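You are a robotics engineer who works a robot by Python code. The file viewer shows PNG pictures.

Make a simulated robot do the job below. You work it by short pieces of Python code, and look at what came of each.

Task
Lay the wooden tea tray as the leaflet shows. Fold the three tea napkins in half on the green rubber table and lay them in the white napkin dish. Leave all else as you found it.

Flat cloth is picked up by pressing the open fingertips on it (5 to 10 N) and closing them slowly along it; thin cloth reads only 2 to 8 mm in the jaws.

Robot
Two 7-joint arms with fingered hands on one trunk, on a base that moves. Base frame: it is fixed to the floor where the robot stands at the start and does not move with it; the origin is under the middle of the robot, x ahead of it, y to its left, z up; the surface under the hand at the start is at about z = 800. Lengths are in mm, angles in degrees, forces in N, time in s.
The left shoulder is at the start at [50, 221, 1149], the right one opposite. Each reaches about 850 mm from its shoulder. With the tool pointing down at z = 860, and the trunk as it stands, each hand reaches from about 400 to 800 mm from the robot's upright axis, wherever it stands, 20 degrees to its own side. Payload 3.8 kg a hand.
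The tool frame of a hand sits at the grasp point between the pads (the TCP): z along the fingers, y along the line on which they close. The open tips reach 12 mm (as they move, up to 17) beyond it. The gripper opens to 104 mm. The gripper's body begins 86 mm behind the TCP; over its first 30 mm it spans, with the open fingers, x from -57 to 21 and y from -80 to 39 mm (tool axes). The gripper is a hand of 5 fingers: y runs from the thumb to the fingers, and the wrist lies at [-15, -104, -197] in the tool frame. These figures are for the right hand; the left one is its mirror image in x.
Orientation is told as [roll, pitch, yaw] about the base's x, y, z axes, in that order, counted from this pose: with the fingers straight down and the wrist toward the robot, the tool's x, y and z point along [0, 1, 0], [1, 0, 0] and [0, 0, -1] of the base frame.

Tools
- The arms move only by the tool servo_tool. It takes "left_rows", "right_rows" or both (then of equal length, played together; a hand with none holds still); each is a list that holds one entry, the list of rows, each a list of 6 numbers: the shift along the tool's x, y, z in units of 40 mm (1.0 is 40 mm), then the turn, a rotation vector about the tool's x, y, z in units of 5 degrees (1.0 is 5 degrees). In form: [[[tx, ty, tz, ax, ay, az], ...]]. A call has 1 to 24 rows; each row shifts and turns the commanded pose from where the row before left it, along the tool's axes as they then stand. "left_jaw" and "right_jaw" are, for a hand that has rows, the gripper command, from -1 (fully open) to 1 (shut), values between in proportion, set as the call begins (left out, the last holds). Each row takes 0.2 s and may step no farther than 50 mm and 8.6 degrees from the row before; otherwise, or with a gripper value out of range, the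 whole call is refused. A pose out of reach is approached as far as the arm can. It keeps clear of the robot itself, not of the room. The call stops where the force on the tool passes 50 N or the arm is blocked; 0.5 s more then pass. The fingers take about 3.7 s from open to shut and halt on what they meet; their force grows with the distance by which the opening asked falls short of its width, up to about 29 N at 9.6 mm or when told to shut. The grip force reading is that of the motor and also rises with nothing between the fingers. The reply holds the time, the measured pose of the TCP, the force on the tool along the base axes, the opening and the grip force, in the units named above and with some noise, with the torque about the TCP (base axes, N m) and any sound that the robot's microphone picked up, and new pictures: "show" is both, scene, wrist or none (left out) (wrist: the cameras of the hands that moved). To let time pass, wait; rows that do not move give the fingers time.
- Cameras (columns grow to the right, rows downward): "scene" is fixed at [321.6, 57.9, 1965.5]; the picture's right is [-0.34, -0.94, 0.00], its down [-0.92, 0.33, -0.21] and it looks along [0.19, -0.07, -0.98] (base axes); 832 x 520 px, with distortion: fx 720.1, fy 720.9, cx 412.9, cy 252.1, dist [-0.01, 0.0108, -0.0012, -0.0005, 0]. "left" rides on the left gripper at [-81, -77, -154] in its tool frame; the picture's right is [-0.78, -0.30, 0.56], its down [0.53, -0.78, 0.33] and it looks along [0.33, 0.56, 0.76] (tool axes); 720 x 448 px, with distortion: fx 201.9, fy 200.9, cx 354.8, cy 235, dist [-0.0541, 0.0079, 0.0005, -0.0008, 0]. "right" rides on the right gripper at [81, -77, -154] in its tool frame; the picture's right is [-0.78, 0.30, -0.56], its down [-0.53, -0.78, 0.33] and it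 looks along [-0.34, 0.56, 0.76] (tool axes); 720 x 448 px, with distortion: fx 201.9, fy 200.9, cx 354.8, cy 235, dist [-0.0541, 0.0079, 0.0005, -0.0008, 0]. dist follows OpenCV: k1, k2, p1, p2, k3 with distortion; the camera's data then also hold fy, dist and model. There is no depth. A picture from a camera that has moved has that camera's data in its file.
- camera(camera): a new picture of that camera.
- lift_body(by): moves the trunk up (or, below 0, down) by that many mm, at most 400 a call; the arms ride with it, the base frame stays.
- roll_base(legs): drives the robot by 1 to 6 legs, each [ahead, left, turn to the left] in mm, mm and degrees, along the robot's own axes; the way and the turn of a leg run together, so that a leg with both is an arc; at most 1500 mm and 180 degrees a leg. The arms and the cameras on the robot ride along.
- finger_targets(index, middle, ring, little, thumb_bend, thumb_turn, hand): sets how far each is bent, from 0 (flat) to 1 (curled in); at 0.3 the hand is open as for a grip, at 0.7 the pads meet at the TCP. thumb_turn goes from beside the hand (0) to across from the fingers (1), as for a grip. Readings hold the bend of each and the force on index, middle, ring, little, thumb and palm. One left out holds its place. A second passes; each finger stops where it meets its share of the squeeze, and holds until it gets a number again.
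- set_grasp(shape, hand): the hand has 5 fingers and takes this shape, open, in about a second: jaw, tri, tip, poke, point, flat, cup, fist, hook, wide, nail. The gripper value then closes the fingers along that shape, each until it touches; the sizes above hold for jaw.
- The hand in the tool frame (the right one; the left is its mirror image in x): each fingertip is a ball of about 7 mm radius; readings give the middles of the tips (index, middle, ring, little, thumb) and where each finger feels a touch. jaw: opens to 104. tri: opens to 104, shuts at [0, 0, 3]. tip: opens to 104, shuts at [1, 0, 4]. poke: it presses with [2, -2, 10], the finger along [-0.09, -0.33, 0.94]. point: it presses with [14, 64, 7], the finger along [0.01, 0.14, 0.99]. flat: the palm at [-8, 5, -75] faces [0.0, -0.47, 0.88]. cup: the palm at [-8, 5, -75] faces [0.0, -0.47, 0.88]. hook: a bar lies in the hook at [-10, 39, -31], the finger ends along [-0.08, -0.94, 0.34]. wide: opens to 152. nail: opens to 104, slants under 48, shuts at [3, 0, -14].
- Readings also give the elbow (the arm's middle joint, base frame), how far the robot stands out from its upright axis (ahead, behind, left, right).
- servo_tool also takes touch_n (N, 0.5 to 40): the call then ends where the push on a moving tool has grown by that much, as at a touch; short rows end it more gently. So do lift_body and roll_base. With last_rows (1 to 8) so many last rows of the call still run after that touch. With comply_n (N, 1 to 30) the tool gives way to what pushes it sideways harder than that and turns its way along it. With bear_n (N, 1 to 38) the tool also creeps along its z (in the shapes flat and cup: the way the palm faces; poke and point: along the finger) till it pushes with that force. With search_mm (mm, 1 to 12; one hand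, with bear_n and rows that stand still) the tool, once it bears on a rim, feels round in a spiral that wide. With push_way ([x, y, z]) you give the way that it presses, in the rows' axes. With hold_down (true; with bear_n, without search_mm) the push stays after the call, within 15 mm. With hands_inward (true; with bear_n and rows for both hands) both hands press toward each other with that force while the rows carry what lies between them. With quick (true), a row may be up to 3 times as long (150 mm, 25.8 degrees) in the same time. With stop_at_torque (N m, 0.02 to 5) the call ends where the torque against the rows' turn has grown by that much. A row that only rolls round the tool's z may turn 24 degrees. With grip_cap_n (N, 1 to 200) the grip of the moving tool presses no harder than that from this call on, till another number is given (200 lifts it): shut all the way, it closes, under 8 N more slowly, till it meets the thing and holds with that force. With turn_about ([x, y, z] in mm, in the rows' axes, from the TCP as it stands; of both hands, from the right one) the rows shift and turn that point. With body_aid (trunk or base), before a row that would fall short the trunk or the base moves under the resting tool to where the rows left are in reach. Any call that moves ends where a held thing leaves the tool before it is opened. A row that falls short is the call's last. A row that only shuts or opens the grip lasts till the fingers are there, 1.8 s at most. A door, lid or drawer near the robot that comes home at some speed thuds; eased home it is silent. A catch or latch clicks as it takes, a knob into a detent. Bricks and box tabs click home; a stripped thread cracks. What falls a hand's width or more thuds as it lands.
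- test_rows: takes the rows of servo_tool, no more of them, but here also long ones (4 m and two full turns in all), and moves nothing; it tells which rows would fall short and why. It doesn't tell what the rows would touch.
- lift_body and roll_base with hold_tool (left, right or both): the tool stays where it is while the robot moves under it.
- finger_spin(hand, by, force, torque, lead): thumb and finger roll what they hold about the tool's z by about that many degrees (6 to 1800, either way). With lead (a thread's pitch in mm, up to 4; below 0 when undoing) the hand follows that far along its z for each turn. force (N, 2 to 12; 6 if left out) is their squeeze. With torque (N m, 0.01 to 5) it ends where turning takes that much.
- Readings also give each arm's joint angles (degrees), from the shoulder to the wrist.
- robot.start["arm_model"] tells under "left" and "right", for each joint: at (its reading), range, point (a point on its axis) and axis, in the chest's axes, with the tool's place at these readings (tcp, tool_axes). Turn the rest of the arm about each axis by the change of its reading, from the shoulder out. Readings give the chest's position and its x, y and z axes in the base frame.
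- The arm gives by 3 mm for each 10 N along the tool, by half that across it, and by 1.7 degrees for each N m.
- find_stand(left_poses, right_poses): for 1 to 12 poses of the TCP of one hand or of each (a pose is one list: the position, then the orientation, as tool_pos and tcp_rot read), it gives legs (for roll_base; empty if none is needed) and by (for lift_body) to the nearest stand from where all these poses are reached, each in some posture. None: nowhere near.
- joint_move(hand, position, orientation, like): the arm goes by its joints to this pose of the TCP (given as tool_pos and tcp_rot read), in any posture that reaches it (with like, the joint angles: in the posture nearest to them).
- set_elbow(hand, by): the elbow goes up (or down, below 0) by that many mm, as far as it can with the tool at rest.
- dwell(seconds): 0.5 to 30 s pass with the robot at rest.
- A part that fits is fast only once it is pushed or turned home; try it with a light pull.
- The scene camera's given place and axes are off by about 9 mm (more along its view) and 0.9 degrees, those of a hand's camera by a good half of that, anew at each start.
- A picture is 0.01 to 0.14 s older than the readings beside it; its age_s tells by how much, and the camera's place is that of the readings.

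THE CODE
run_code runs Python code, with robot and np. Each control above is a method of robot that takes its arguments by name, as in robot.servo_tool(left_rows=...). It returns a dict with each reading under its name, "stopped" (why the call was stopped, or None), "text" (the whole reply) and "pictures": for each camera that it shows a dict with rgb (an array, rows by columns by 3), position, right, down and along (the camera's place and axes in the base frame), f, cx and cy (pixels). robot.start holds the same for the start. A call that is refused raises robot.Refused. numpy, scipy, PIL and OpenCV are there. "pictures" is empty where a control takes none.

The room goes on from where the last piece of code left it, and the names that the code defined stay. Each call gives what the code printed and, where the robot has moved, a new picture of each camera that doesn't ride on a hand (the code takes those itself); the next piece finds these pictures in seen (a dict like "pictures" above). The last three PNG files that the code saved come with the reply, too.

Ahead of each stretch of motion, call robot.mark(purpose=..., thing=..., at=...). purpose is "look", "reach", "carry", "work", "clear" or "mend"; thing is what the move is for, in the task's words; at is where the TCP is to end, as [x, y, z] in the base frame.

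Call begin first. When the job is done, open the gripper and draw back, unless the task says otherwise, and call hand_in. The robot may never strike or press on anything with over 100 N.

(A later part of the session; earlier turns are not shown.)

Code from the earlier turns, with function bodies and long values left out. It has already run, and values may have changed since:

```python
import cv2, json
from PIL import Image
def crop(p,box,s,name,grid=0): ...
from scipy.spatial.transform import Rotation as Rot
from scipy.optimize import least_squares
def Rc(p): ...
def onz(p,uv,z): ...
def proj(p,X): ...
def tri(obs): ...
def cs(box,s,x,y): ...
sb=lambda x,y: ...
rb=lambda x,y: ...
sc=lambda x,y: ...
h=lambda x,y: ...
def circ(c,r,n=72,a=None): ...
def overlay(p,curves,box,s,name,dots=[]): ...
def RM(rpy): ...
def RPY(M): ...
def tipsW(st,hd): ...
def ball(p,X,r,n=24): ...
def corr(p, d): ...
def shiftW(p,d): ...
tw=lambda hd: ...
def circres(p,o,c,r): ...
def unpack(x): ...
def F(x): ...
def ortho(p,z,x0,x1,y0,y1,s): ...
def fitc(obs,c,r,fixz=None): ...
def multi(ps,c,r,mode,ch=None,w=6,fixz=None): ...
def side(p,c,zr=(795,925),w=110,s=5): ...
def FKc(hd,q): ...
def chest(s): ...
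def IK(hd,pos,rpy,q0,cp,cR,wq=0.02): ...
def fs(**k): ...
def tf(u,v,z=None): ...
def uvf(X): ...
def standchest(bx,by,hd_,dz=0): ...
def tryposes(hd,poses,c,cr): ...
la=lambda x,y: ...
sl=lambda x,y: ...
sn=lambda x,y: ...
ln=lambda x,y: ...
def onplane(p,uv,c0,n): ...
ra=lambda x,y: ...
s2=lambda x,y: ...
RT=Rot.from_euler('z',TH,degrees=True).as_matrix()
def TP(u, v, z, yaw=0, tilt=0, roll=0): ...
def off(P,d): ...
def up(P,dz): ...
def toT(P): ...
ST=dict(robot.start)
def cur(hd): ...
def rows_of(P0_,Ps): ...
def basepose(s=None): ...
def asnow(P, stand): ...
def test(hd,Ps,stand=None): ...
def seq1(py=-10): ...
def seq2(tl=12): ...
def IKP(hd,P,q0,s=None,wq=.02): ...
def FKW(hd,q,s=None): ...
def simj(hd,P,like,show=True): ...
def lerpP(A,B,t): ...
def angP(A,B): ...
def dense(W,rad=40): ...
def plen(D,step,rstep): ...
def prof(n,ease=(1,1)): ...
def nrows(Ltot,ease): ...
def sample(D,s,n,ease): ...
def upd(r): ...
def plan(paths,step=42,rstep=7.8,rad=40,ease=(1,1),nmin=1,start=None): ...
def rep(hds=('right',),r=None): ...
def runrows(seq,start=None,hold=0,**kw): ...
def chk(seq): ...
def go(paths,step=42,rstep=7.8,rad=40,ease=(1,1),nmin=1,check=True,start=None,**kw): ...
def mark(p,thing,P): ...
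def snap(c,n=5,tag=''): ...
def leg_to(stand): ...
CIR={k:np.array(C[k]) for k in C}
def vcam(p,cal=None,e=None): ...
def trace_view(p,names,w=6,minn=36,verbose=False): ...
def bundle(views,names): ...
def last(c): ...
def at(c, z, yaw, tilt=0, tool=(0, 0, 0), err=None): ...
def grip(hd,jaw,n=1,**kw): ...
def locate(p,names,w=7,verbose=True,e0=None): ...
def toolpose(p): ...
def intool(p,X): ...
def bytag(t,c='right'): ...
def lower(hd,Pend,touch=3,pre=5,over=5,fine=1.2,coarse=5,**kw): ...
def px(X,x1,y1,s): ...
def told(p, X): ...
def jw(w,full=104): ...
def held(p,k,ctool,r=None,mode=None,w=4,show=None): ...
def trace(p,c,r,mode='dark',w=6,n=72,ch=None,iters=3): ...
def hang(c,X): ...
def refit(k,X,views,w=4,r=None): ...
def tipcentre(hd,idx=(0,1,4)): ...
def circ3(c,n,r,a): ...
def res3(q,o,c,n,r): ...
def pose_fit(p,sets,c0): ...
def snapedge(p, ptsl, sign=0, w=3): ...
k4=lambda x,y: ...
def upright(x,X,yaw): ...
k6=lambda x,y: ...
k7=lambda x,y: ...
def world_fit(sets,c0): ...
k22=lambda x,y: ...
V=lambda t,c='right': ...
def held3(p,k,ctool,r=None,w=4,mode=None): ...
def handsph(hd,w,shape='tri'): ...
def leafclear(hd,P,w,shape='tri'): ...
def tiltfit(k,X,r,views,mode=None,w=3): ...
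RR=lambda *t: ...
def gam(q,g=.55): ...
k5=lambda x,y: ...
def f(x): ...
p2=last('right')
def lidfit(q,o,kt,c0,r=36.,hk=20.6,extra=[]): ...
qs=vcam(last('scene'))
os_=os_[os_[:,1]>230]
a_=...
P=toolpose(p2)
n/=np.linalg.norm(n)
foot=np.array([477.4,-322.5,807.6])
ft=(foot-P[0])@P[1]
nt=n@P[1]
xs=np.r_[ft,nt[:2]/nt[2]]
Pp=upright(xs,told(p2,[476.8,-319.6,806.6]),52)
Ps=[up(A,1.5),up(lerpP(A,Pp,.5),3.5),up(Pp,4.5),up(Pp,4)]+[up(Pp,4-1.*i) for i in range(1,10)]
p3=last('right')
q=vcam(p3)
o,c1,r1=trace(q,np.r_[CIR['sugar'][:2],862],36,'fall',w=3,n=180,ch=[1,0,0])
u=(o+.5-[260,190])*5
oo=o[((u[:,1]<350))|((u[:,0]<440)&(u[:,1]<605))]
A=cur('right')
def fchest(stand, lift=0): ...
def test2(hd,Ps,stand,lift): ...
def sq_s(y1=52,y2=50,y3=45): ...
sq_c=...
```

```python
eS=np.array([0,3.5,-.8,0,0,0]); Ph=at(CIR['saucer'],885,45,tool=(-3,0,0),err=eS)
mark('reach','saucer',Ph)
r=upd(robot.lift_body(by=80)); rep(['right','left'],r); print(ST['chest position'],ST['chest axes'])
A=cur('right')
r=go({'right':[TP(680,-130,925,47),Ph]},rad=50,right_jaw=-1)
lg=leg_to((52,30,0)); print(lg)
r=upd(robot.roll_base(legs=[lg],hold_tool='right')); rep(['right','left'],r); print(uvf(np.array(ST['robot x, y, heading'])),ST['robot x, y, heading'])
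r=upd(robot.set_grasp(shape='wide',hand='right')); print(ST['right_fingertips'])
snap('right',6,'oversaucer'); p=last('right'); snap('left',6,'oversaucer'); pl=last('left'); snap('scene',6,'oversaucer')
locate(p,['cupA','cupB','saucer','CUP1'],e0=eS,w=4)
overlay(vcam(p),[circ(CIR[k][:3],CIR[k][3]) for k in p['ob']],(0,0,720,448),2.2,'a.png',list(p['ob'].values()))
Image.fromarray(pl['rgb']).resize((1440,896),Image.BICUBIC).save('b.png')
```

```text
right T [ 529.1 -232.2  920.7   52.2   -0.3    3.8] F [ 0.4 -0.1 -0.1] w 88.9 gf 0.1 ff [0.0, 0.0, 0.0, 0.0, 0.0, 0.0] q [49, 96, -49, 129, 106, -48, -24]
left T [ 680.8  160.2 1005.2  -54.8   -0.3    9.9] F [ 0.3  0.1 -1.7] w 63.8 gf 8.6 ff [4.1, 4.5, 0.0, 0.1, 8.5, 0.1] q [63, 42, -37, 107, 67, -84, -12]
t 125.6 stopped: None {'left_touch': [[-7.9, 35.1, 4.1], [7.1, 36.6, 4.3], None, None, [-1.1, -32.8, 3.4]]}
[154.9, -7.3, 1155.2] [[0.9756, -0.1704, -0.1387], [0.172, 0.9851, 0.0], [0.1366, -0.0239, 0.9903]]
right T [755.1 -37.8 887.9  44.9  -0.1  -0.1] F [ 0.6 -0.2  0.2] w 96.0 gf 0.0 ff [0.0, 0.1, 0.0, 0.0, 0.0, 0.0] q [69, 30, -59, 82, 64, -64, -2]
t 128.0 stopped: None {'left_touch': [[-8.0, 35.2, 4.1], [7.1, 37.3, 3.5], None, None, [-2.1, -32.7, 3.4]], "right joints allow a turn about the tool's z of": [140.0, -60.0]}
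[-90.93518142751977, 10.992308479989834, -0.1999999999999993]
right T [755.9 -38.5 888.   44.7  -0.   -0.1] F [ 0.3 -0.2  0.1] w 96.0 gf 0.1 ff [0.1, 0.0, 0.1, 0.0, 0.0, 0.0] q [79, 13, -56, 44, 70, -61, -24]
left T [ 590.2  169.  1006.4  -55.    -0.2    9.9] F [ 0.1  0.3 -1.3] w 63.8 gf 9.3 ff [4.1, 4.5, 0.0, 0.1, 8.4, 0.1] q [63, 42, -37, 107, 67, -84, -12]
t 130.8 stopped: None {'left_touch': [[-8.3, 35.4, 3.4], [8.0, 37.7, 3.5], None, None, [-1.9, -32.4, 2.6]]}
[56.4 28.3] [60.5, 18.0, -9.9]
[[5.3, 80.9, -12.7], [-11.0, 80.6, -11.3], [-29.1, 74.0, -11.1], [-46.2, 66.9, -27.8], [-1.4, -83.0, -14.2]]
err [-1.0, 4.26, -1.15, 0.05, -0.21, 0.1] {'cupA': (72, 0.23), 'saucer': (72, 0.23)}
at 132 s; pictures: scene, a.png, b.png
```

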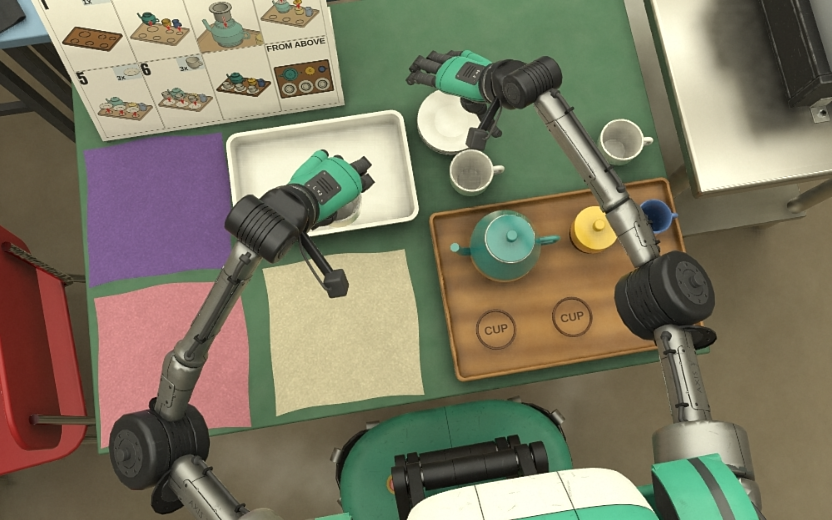

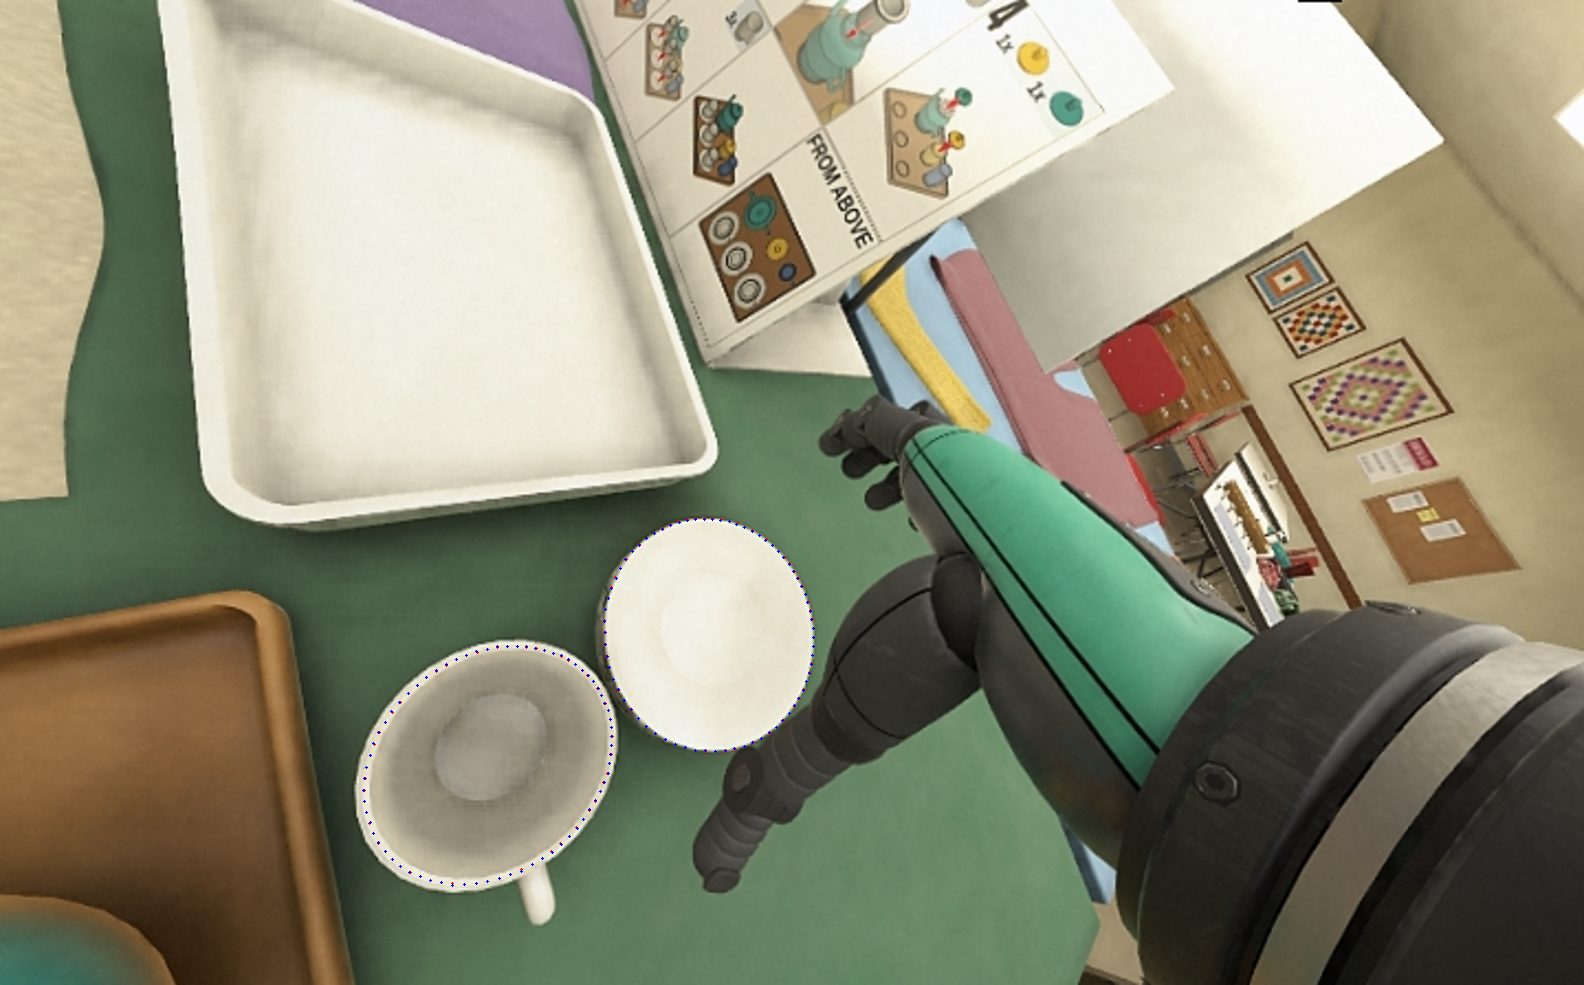

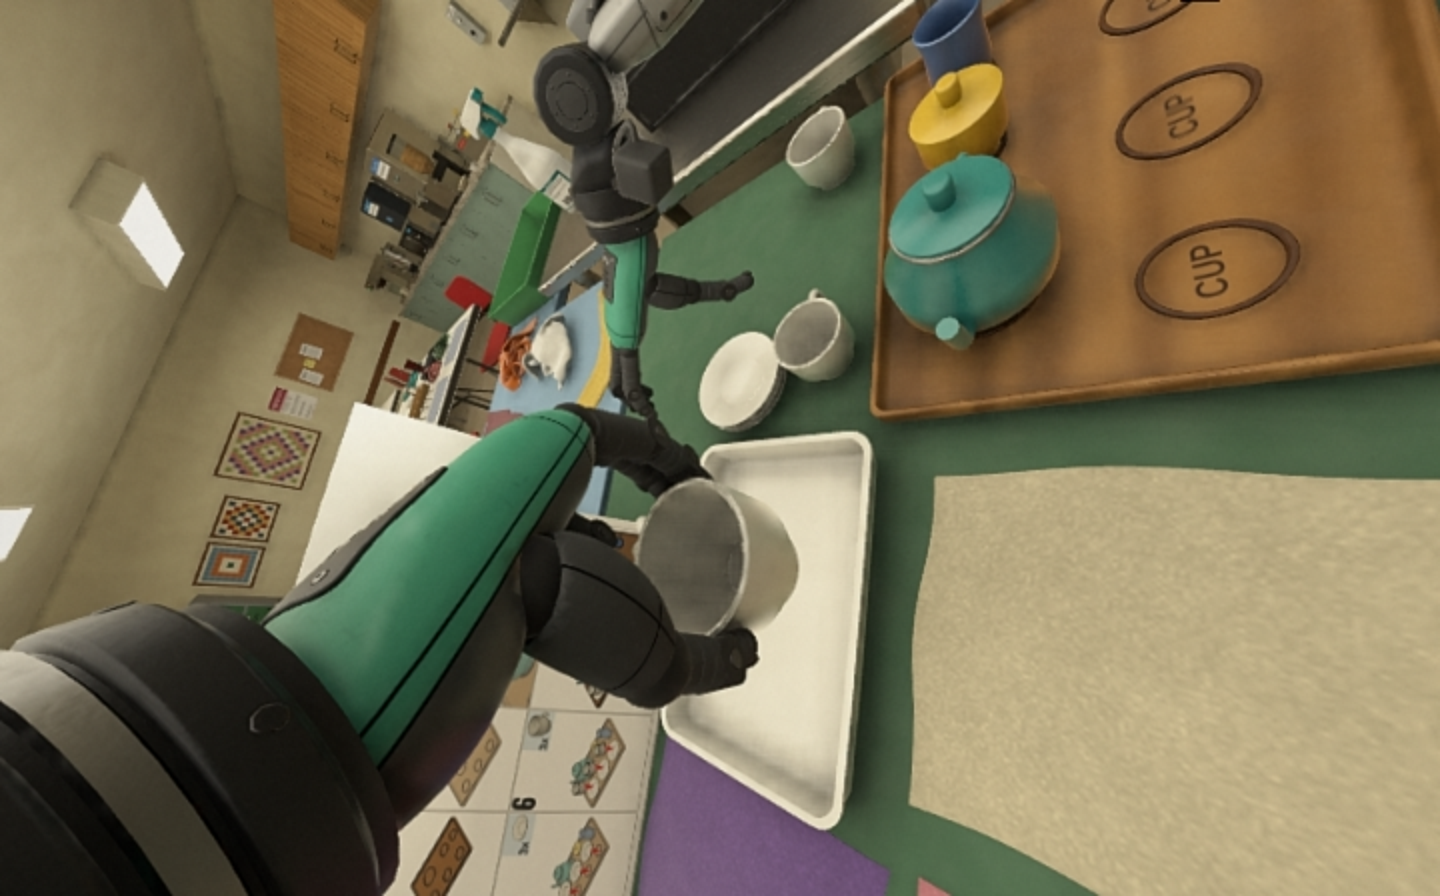

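```python
def unwrap(q,c,r,zr=(795,842),span=70,s=14):
    d=q['position'][:2]-c[:2]; a0=np.arctan2(d[1],d[0]); A_,Z=np.meshgrid(a0+np.radians(np.linspace(-span,span,800)),np.arange(zr[1],zr[0],-1/s))
    W=np.c_[c[0]+r*np.cos(A_.ravel()),c[1]+r*np.sin(A_.ravel()),Z.ravel()]; uv=proj(q,W).reshape(*A_.shape,2).astype(np.float32)
    im=cv2.remap(q['rgb'],uv[...,0],uv[...,1],cv2.INTER_CUBIC)
    for z in range(int(np.ceil(zr[0]/5))*5,zr[1],5):
        r_=int((zr[1]-z)*s); im[r_:r_+1,::8]=(255,0,0); cv2.putText(im,str(z),(0,r_),0,.4,(255,0,0),1)
    print('elev',np.degrees(np.arctan2(q['position'][2]-830,np.linalg.norm(d)-r))); return im
c=CIR['saucer']; print(c)
Image.fromarray(np.vstack([np.hstack([unwrap(V(t),c,58) for t in row]) for row in (('milkover','milkdown'),('oversugar','sugarheld'))])).save('a.png')
# tray rim
def tri_line(): pass
qs=vcam(last('scene')); im=ortho(qs,823,240,620,-500,-20,3); Image.fromarray(im).save('b.png')
print(tri([(V('lift','scene'),sc(210,181)),(V('start','left'),ln(848,322)),(V('start'),h(408,69))]))
for nm,uv in {'NL':(459,376),'NR':(702.5,338.5),'FR':(665,179.5),'FL':(432,215)}.items(): print(nm,uvf(onz(qs,uv,823)))
```

```text
[ 738.3 -168.6  831.7   57.9]
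elev 33.64804167450881
elev 30.446122392605265
elev 44.96900389951355
elev 34.89487638567874
(array([591.1, -81.8, 823.7]), [array([0. , 0.6]), array([-0.3,  0.1]), array([1. , 0.3])])
NL [328.9  24.7]
NR [ 323.7 -374.8]
FR [ 595. -377.]
FL [597.1  23. ]
at 132 s; pictures: a.png, b.png
```

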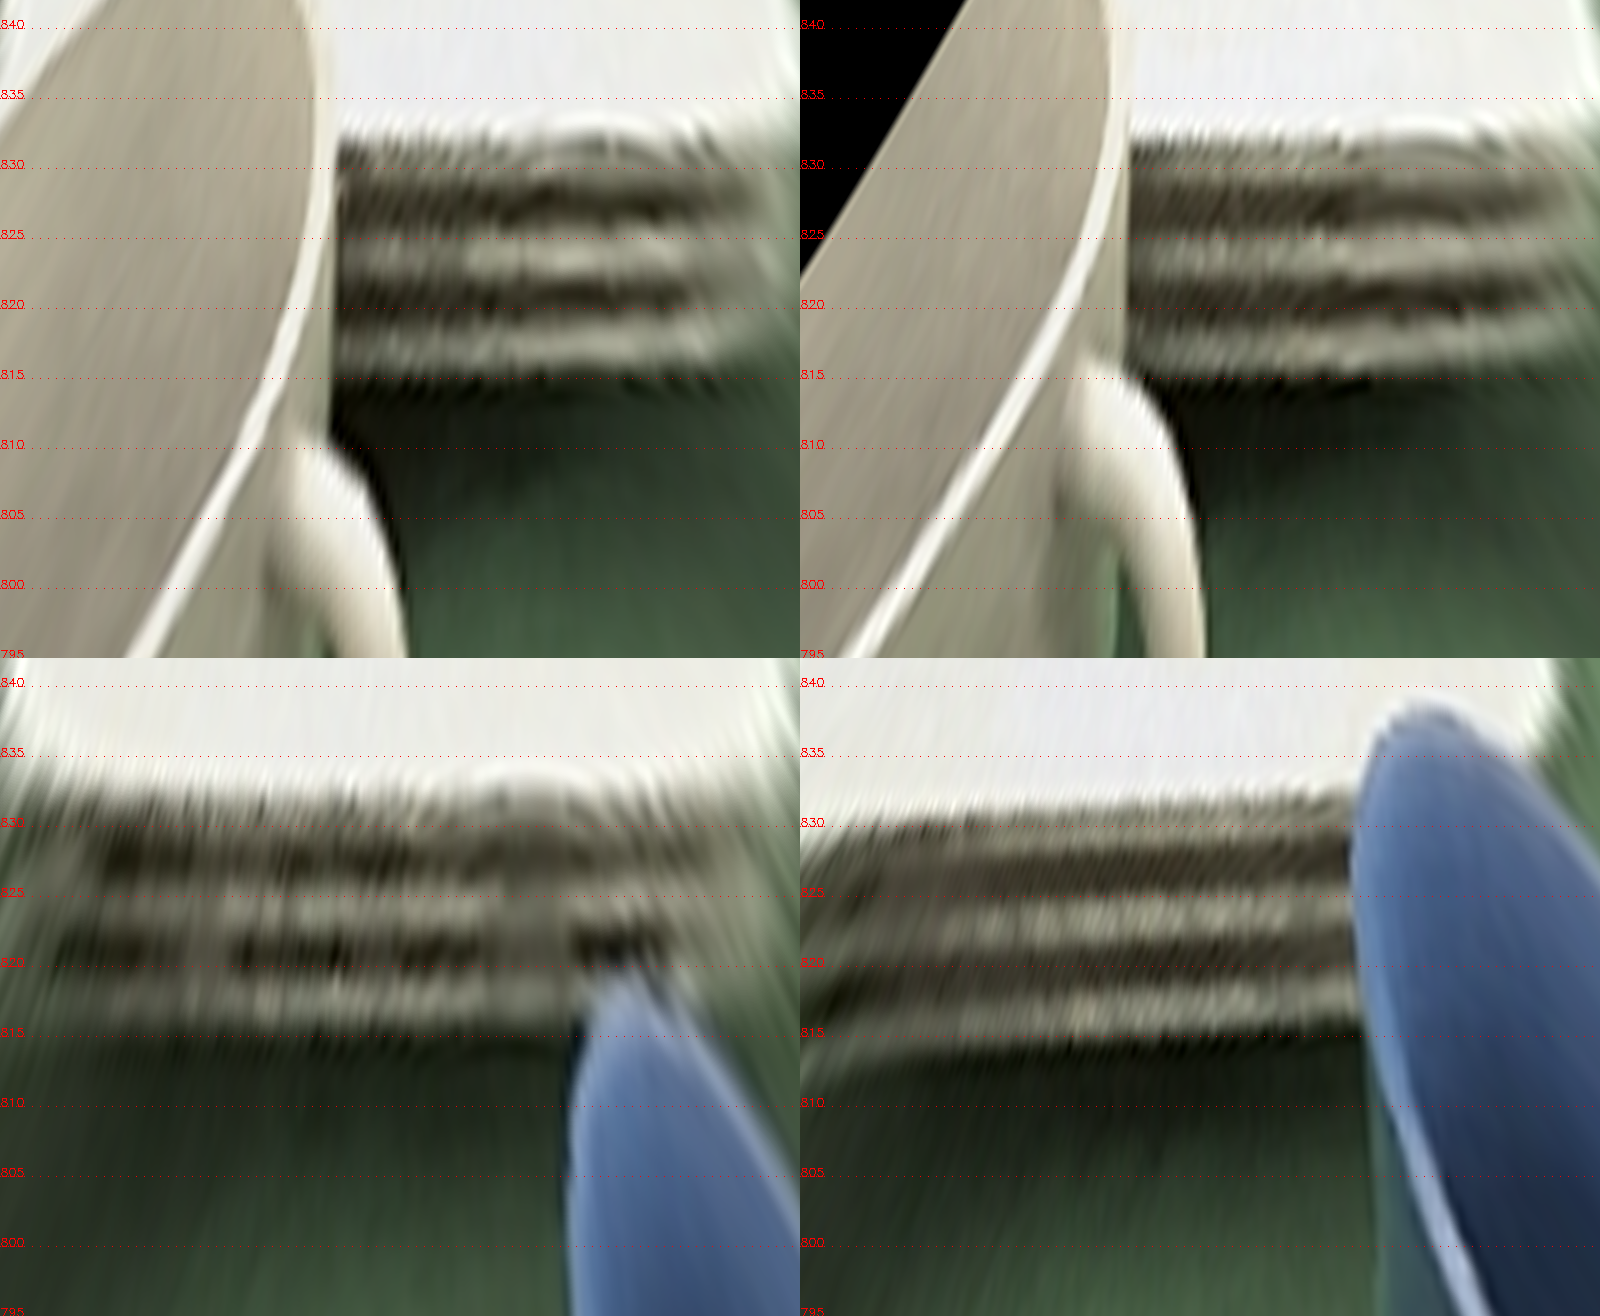

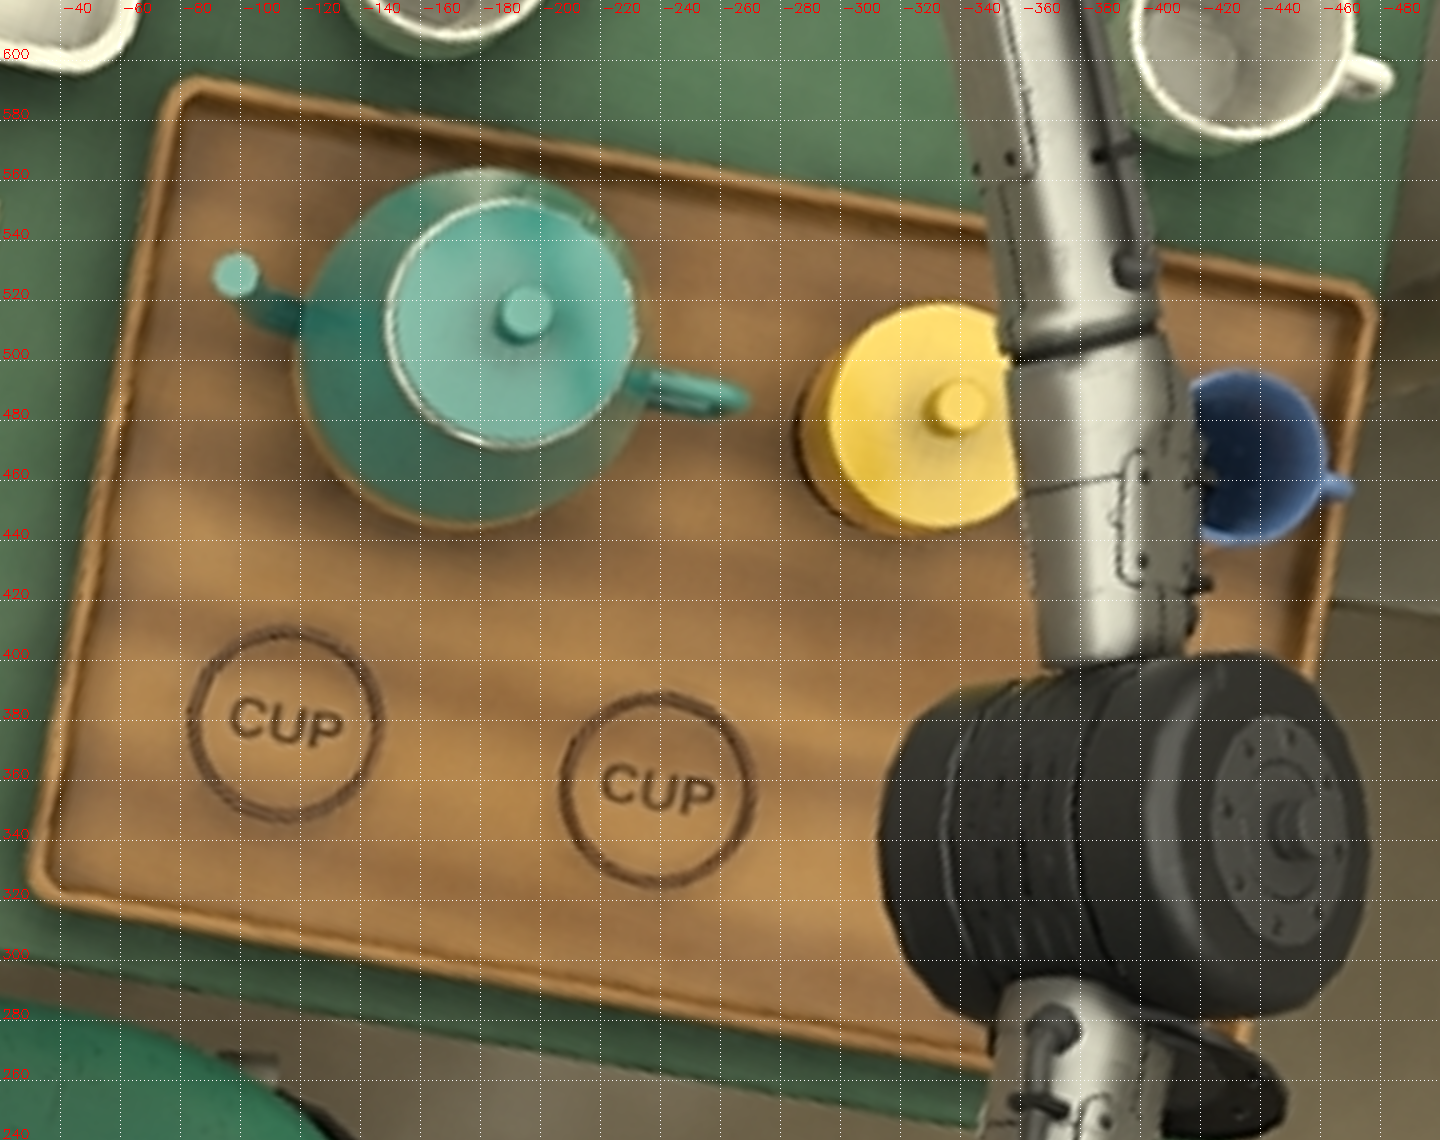

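```python
p=last('right'); t_=told(p,np.r_[CIR['saucer'][:2],830.0]); Pg=at(t_,t_[2],45,tool=(-4,0,0)); print(toT(Pg))
mark('reach','saucer',Pg)
r=go({'right':[up(Pg,25),Pg]},step=17,rad=10,right_jaw=-0.76); print(ST['right_fingertips'])
snap('right',5,'atsaucer1'); pa=last('right'); locate(pa,['cupA','cupB'],e0=p['err'],w=3)
o,c1,r1=trace(vcam(pa),CIR['saucer'][:3],57.9,'fall',w=3,n=120); print(len(o),intool(pa,c1),r1); pa['ob']['saucer']=o
locate(pa,['cupA','saucer'],e0=p['err'],w=3); print(intool(pa,CIR['saucer']))
overlay(vcam(pa),[ball(vcam(pa),toolpose(pa)[0]+toolpose(pa)[1]@np.array(t),7) for t in ST['right_fingertips']],(220,160,460,420),4,'a.png',[o])
```

```text
[755.1 -37.8 831.1  45.   -0.    0. ]
right T [755.4 -38.  830.5  44.7  -0.   -0.1] F [0.5 0.1 0.2] w 132.4 gf 0.1 ff [0.0, 0.0, 0.1, 0.0, 0.1, 0.0] q [75, 10, -55, 38, 70, -56, -29]
t 133.4 stopped: None {'left_touch': [[-8.5, 34.3, 3.8], [6.9, 36.9, 3.9], None, None, [-0.8, -32.3, 2.6]], "right joints allow a turn about the tool's z of": [90.0, -10.0]}
[[6.3, 69.9, -5.3], [-11.1, 72.6, -4.7], [-27.0, 74.9, -10.4], [-43.3, 69.6, -30.0], [-1.0, -70.2, -5.1]]
err [-0.92, 3.99, -1.92, 0.0, -0.04, -0.02] {'cupA': (62, 0.37)}
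94 [-3.2 -0.5 -3.1] 57.083641321375495
err [-0.78, 4.44, -1.19, 0.03, -0.47, 0.22] {'cupA': (62, 0.38), 'saucer': (56, 0.46)}
[-3.8 -0.1 -2.3]
at 133 s; pictures: scene, a.png
```

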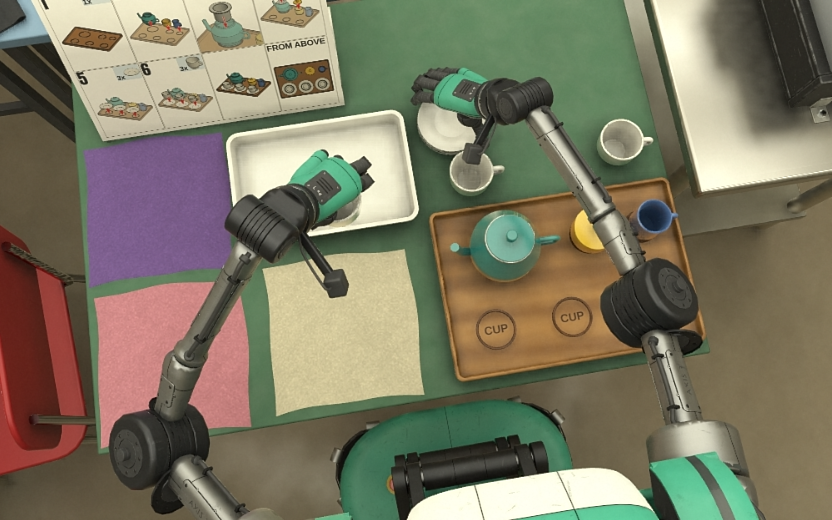

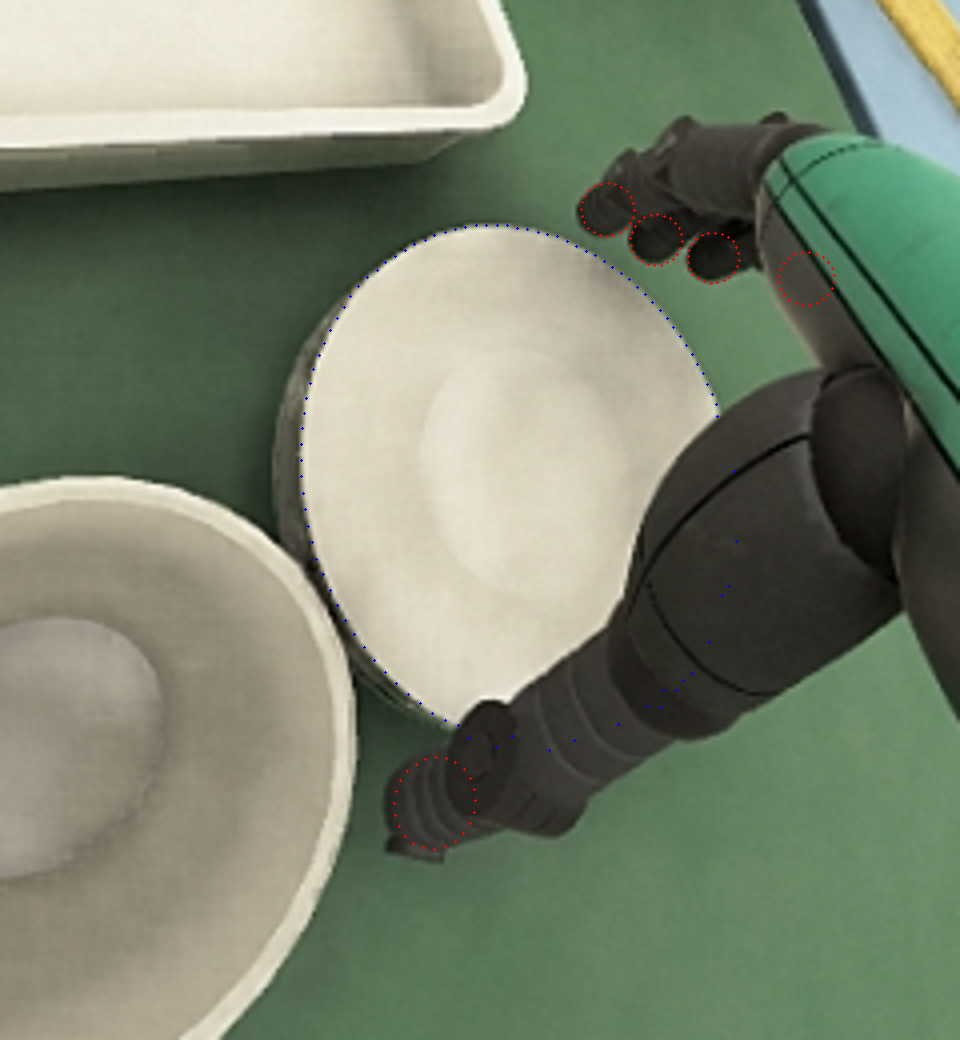

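```python
r=grip('right',1,n=2,grip_cap_n=7); print(r.get('right_touch'),ST['right_torque'])
snap('right',5,'s1held'); pb=last('right'); pb['err']=pa['err'].copy()
def saucerfit(p,c0=(-4,0,-2),r=57.6,show='a.png'):
    q=vcam(p); P=toolpose(p); o,c1,r1=trace(q,P[0]+P[1]@np.array(c0,float),r,'fall',w=5,n=150)
    u=o; o=o[(u[:,1]<255)|((u[:,0]<330)&(u[:,1]<335))]
    print('n',len(o),'fixz',intool(p,c1),round(r1,1)); x=pose_fit(p,[(o,r,0)],c0)
    if show: overlay(q,[],(240,180,440,390),4.5,show,[o])
    return x
saucerfit(pa,show=None); xs=saucerfit(pb)
```

```text
right T [755.1 -38.2 831.6  44.7  -0.   -0.2] F [0.7 0.4 2.5] w 109.3 gf 6.6 ff [3.9, 2.1, 1.2, 0.0, 6.8, 0.0] q [75, 10, -55, 38, 70, -56, -29]
t 135.4 stopped: None {'left_mean force': [0.09, 0.19, -1.07], 'left_touch': [[-7.2, 35.2, 3.2], [7.9, 37.0, 4.0], None, None, [-1.7, -32.4, 2.4]], 'right_mean force': [0.51, 0.16, 0.96], 'right_touch': [[5.3, 55.3, 0.7], [-8.9, 55.6, 4.5], [-26.4, 52.0, 1.4], None, [0.5, -56.6, 1.5]], "right joints allow a turn about the tool's z of": [90.0, -10.0]}
 tips [[5.4, 60.7, 2.8], [-10.6, 61.2, 3.4], [-27.1, 57.6, -0.9], [-43.1, 55.2, -18.6], [1.3, -63.8, 0.4]]
[[5.3, 55.3, 0.7], [-8.9, 55.6, 4.5], [-26.4, 52.0, 1.4], None, [0.5, -56.6, 1.5]] [-0.05, 0.07, 0.03]
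n 87 fixz [-4.   0.1 -2. ] 57.8
centre [-3.7 -0.  -2.3] tilt deg (axis toward x,y) [ 0.2 -0.4] rms 0.12
n 78 fixz [-3.9 -2.3 -2. ] 57.5
centre [-3.9 -2.1 -1.8] tilt deg (axis toward x,y) [ 0.5 -0.6] rms 0.22
at 135 s; pictures: scene, a.png
```

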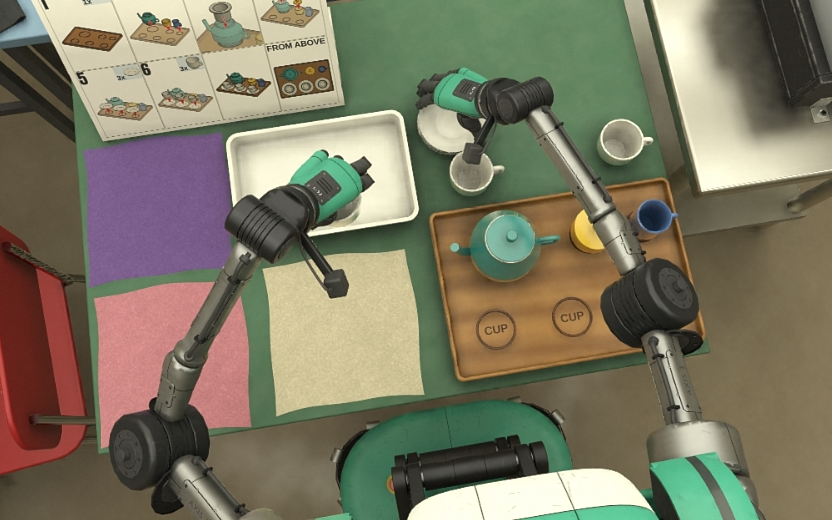

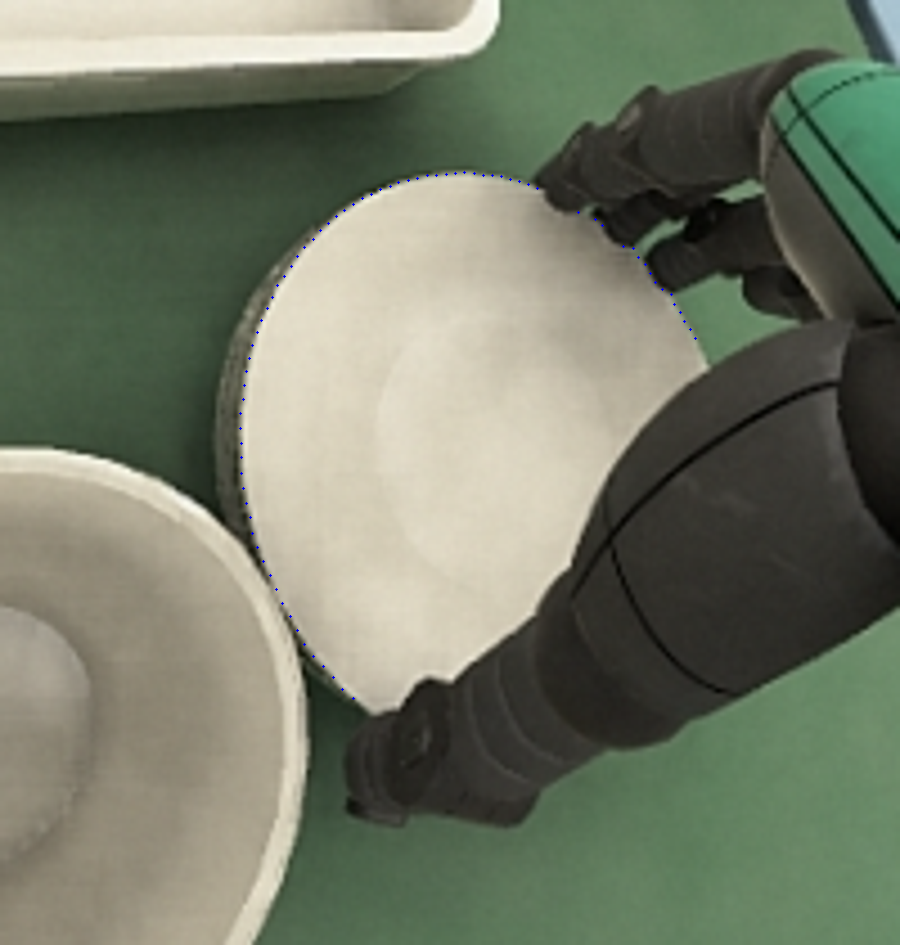

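```python
A=cur('right'); A=(A[0],Pg[1]); mark('carry','saucer',up(A,45))
r=runrows({'right':[up(A,z_) for z_ in (1,3,6,11,18,27,36,42,45)]}); print(ST['right_fingertips'],r.get('right_touch'),ST['right_torque'])
snap('right',5,'s1up'); pb=last('right'); pb['err']=pa['err'].copy(); xs=saucerfit(pb)
snap('left',4,'s1up'); crop(last('left'),(320,120,450,240),7,'b.png')
```

```text
right T [755.4 -38.6 854.5  45.2   0.3   0.1] F [0.4 0.  0. ] w 90.3 gf 0.1 ff [0.0, 0.0, 0.0, 0.1, 0.1, 0.0] q [76, 11, -55, 41, 70, -58, -28]
t 136.9 stopped: stopped in row 6 (right hand): the held thing left the tool; the commanded pose is now the measured one {'left_touch': [[-8.2, 35.3, 3.5], [7.2, 36.7, 4.6], None, None, [-0.4, -31.3, 3.7]], "right joints allow a turn about the tool's z of": [90.0, -10.0], 'stopped in row 6 (right hand)': 'the held thing left the tool; the commanded pose is now the measured one'}
[[6.2, 46.2, 5.3], [-10.8, 49.5, 3.4], [-26.6, 56.6, 1.3], [-42.8, 48.3, -15.6], [0.4, -46.0, 5.3]] None [-0.02, 0.04, 0.01]
n 38 fixz [-1.2  0.3 -2. ] 59.1
centre [-0.1  0.7  0. ] tilt deg (axis toward x,y) [-0.9  3.2] rms 0.72
at 138 s; pictures: scene, a.png, b.png
```

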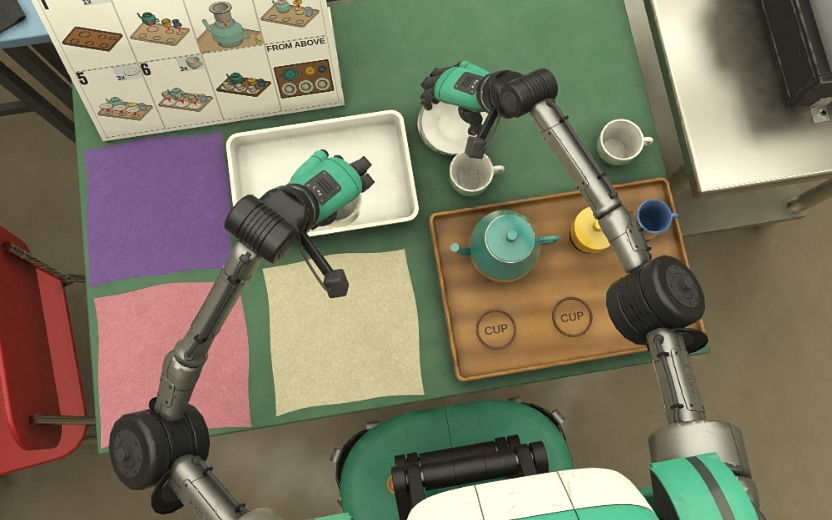

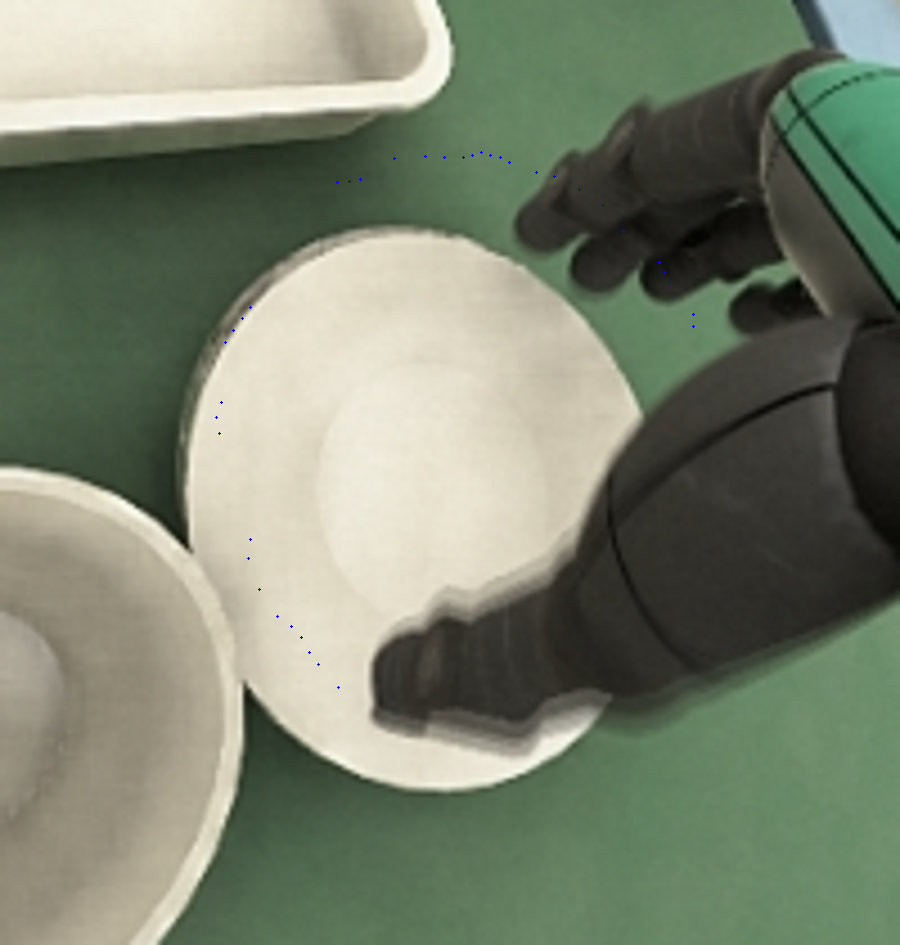

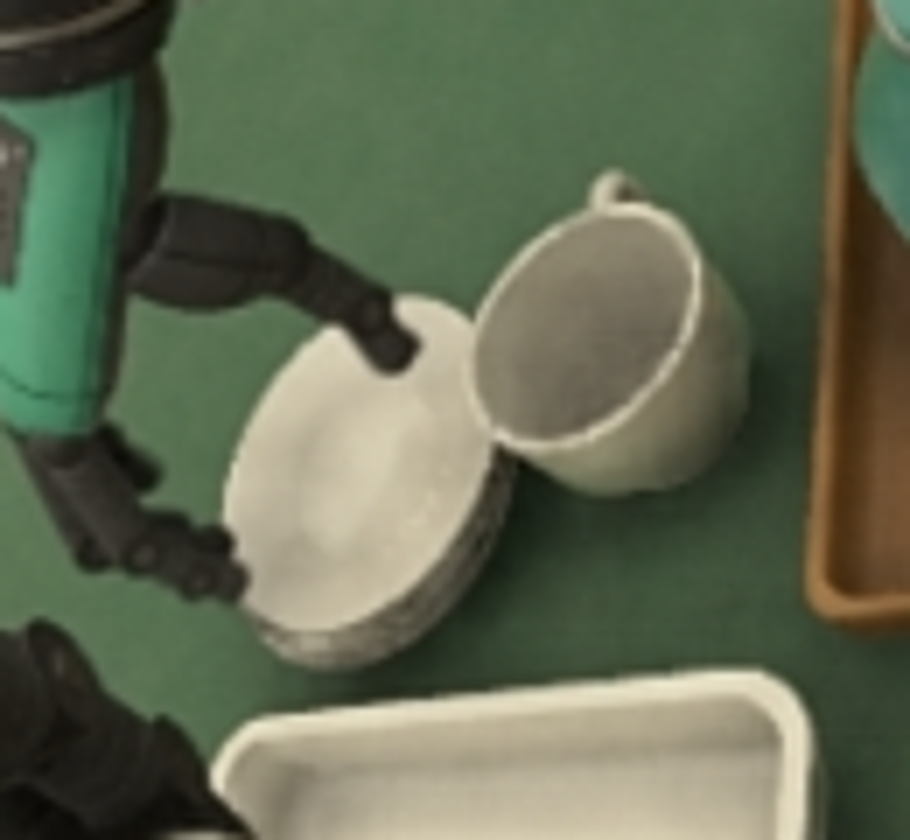

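```python
snap('right',6,'s1slip'); pr=last('right'); locate(pr,['cupA','cupB'],e0=pa['err'],w=3)
snap('left',6,'s1slip'); pl=last('left'); locate(pl,['cupA','cupB','CUP1','CUP2','CUP3'],e0=[2.5,-1.5,2,0,0,0],w=5)
snap('scene',6,'s1slip'); ps=last('scene')
k45=lambda x,y:cs((240,180),4.5,x,y)
o=snapedge(pr,[k45(*u) for u in [(410,233),(470,238),(530,270),(580,315),(620,372),(350,243),(300,270),(250,318),(215,380),(195,450),(189,510),(260,700),(300,742),(360,775),(440,792),(510,780),(570,745)]],w=1.5)
ol=snapedge(pl,[cs((320,120),7,*u) for u in [(410,296),(455,308),(320,335),(270,390),(235,460),(224,510),(270,618),(320,630),(380,605),(435,550),(478,485)]],w=1.)
qr,ql=vcam(pr),vcam(pl)
s=least_squares(lambda x:np.r_[res3(qr,o,x[:3],[x[3],x[4],-1],57.6),res3(ql,ol,x[:3],[x[3],x[4],-1],57.6)],np.r_[CIR['saucer'][:3],0,0],loss='soft_l1',f_scale=.4,x_scale=[1,1,1,.02,.02]); x=s.x
print(x[:3],np.degrees(x[3:]),np.std(s.fun),CIR['saucer']); xt=x.copy()
cv=[circ3(x[:3],[x[3],x[4],-1],57.6,np.linspace(0,6.28,90)),circ(np.r_[CIR['saucer'][:2],824],58),circ(np.r_[CIR['saucer'][:2],817],58)]
overlay(qr,cv,(240,180,440,390),4.5,'a.png'); overlay(ql,cv,(330,140,430,230),9,'b.png'); overlay(vcam(ps),cv,(400,70,510,170),8,'c.png')
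```

```text
err [-1.11, 4.09, -2.38, -0.0, -0.03, -0.02] {'cupA': (72, 0.33)}
err [1.87, -3.44, 2.27, -0.16, -0.0, 0.13] {'cupA': (62, 0.27), 'cupB': (68, 0.3), 'CUP1': (71, 0.12), 'CUP2': (72, 0.12)}
[ 730.8 -174.   832.5] [-2.6  0.3] 0.4822027764292965 [ 738.3 -168.6  831.7   57.9]
at 140 s; pictures: a.png, b.png, c.png
```

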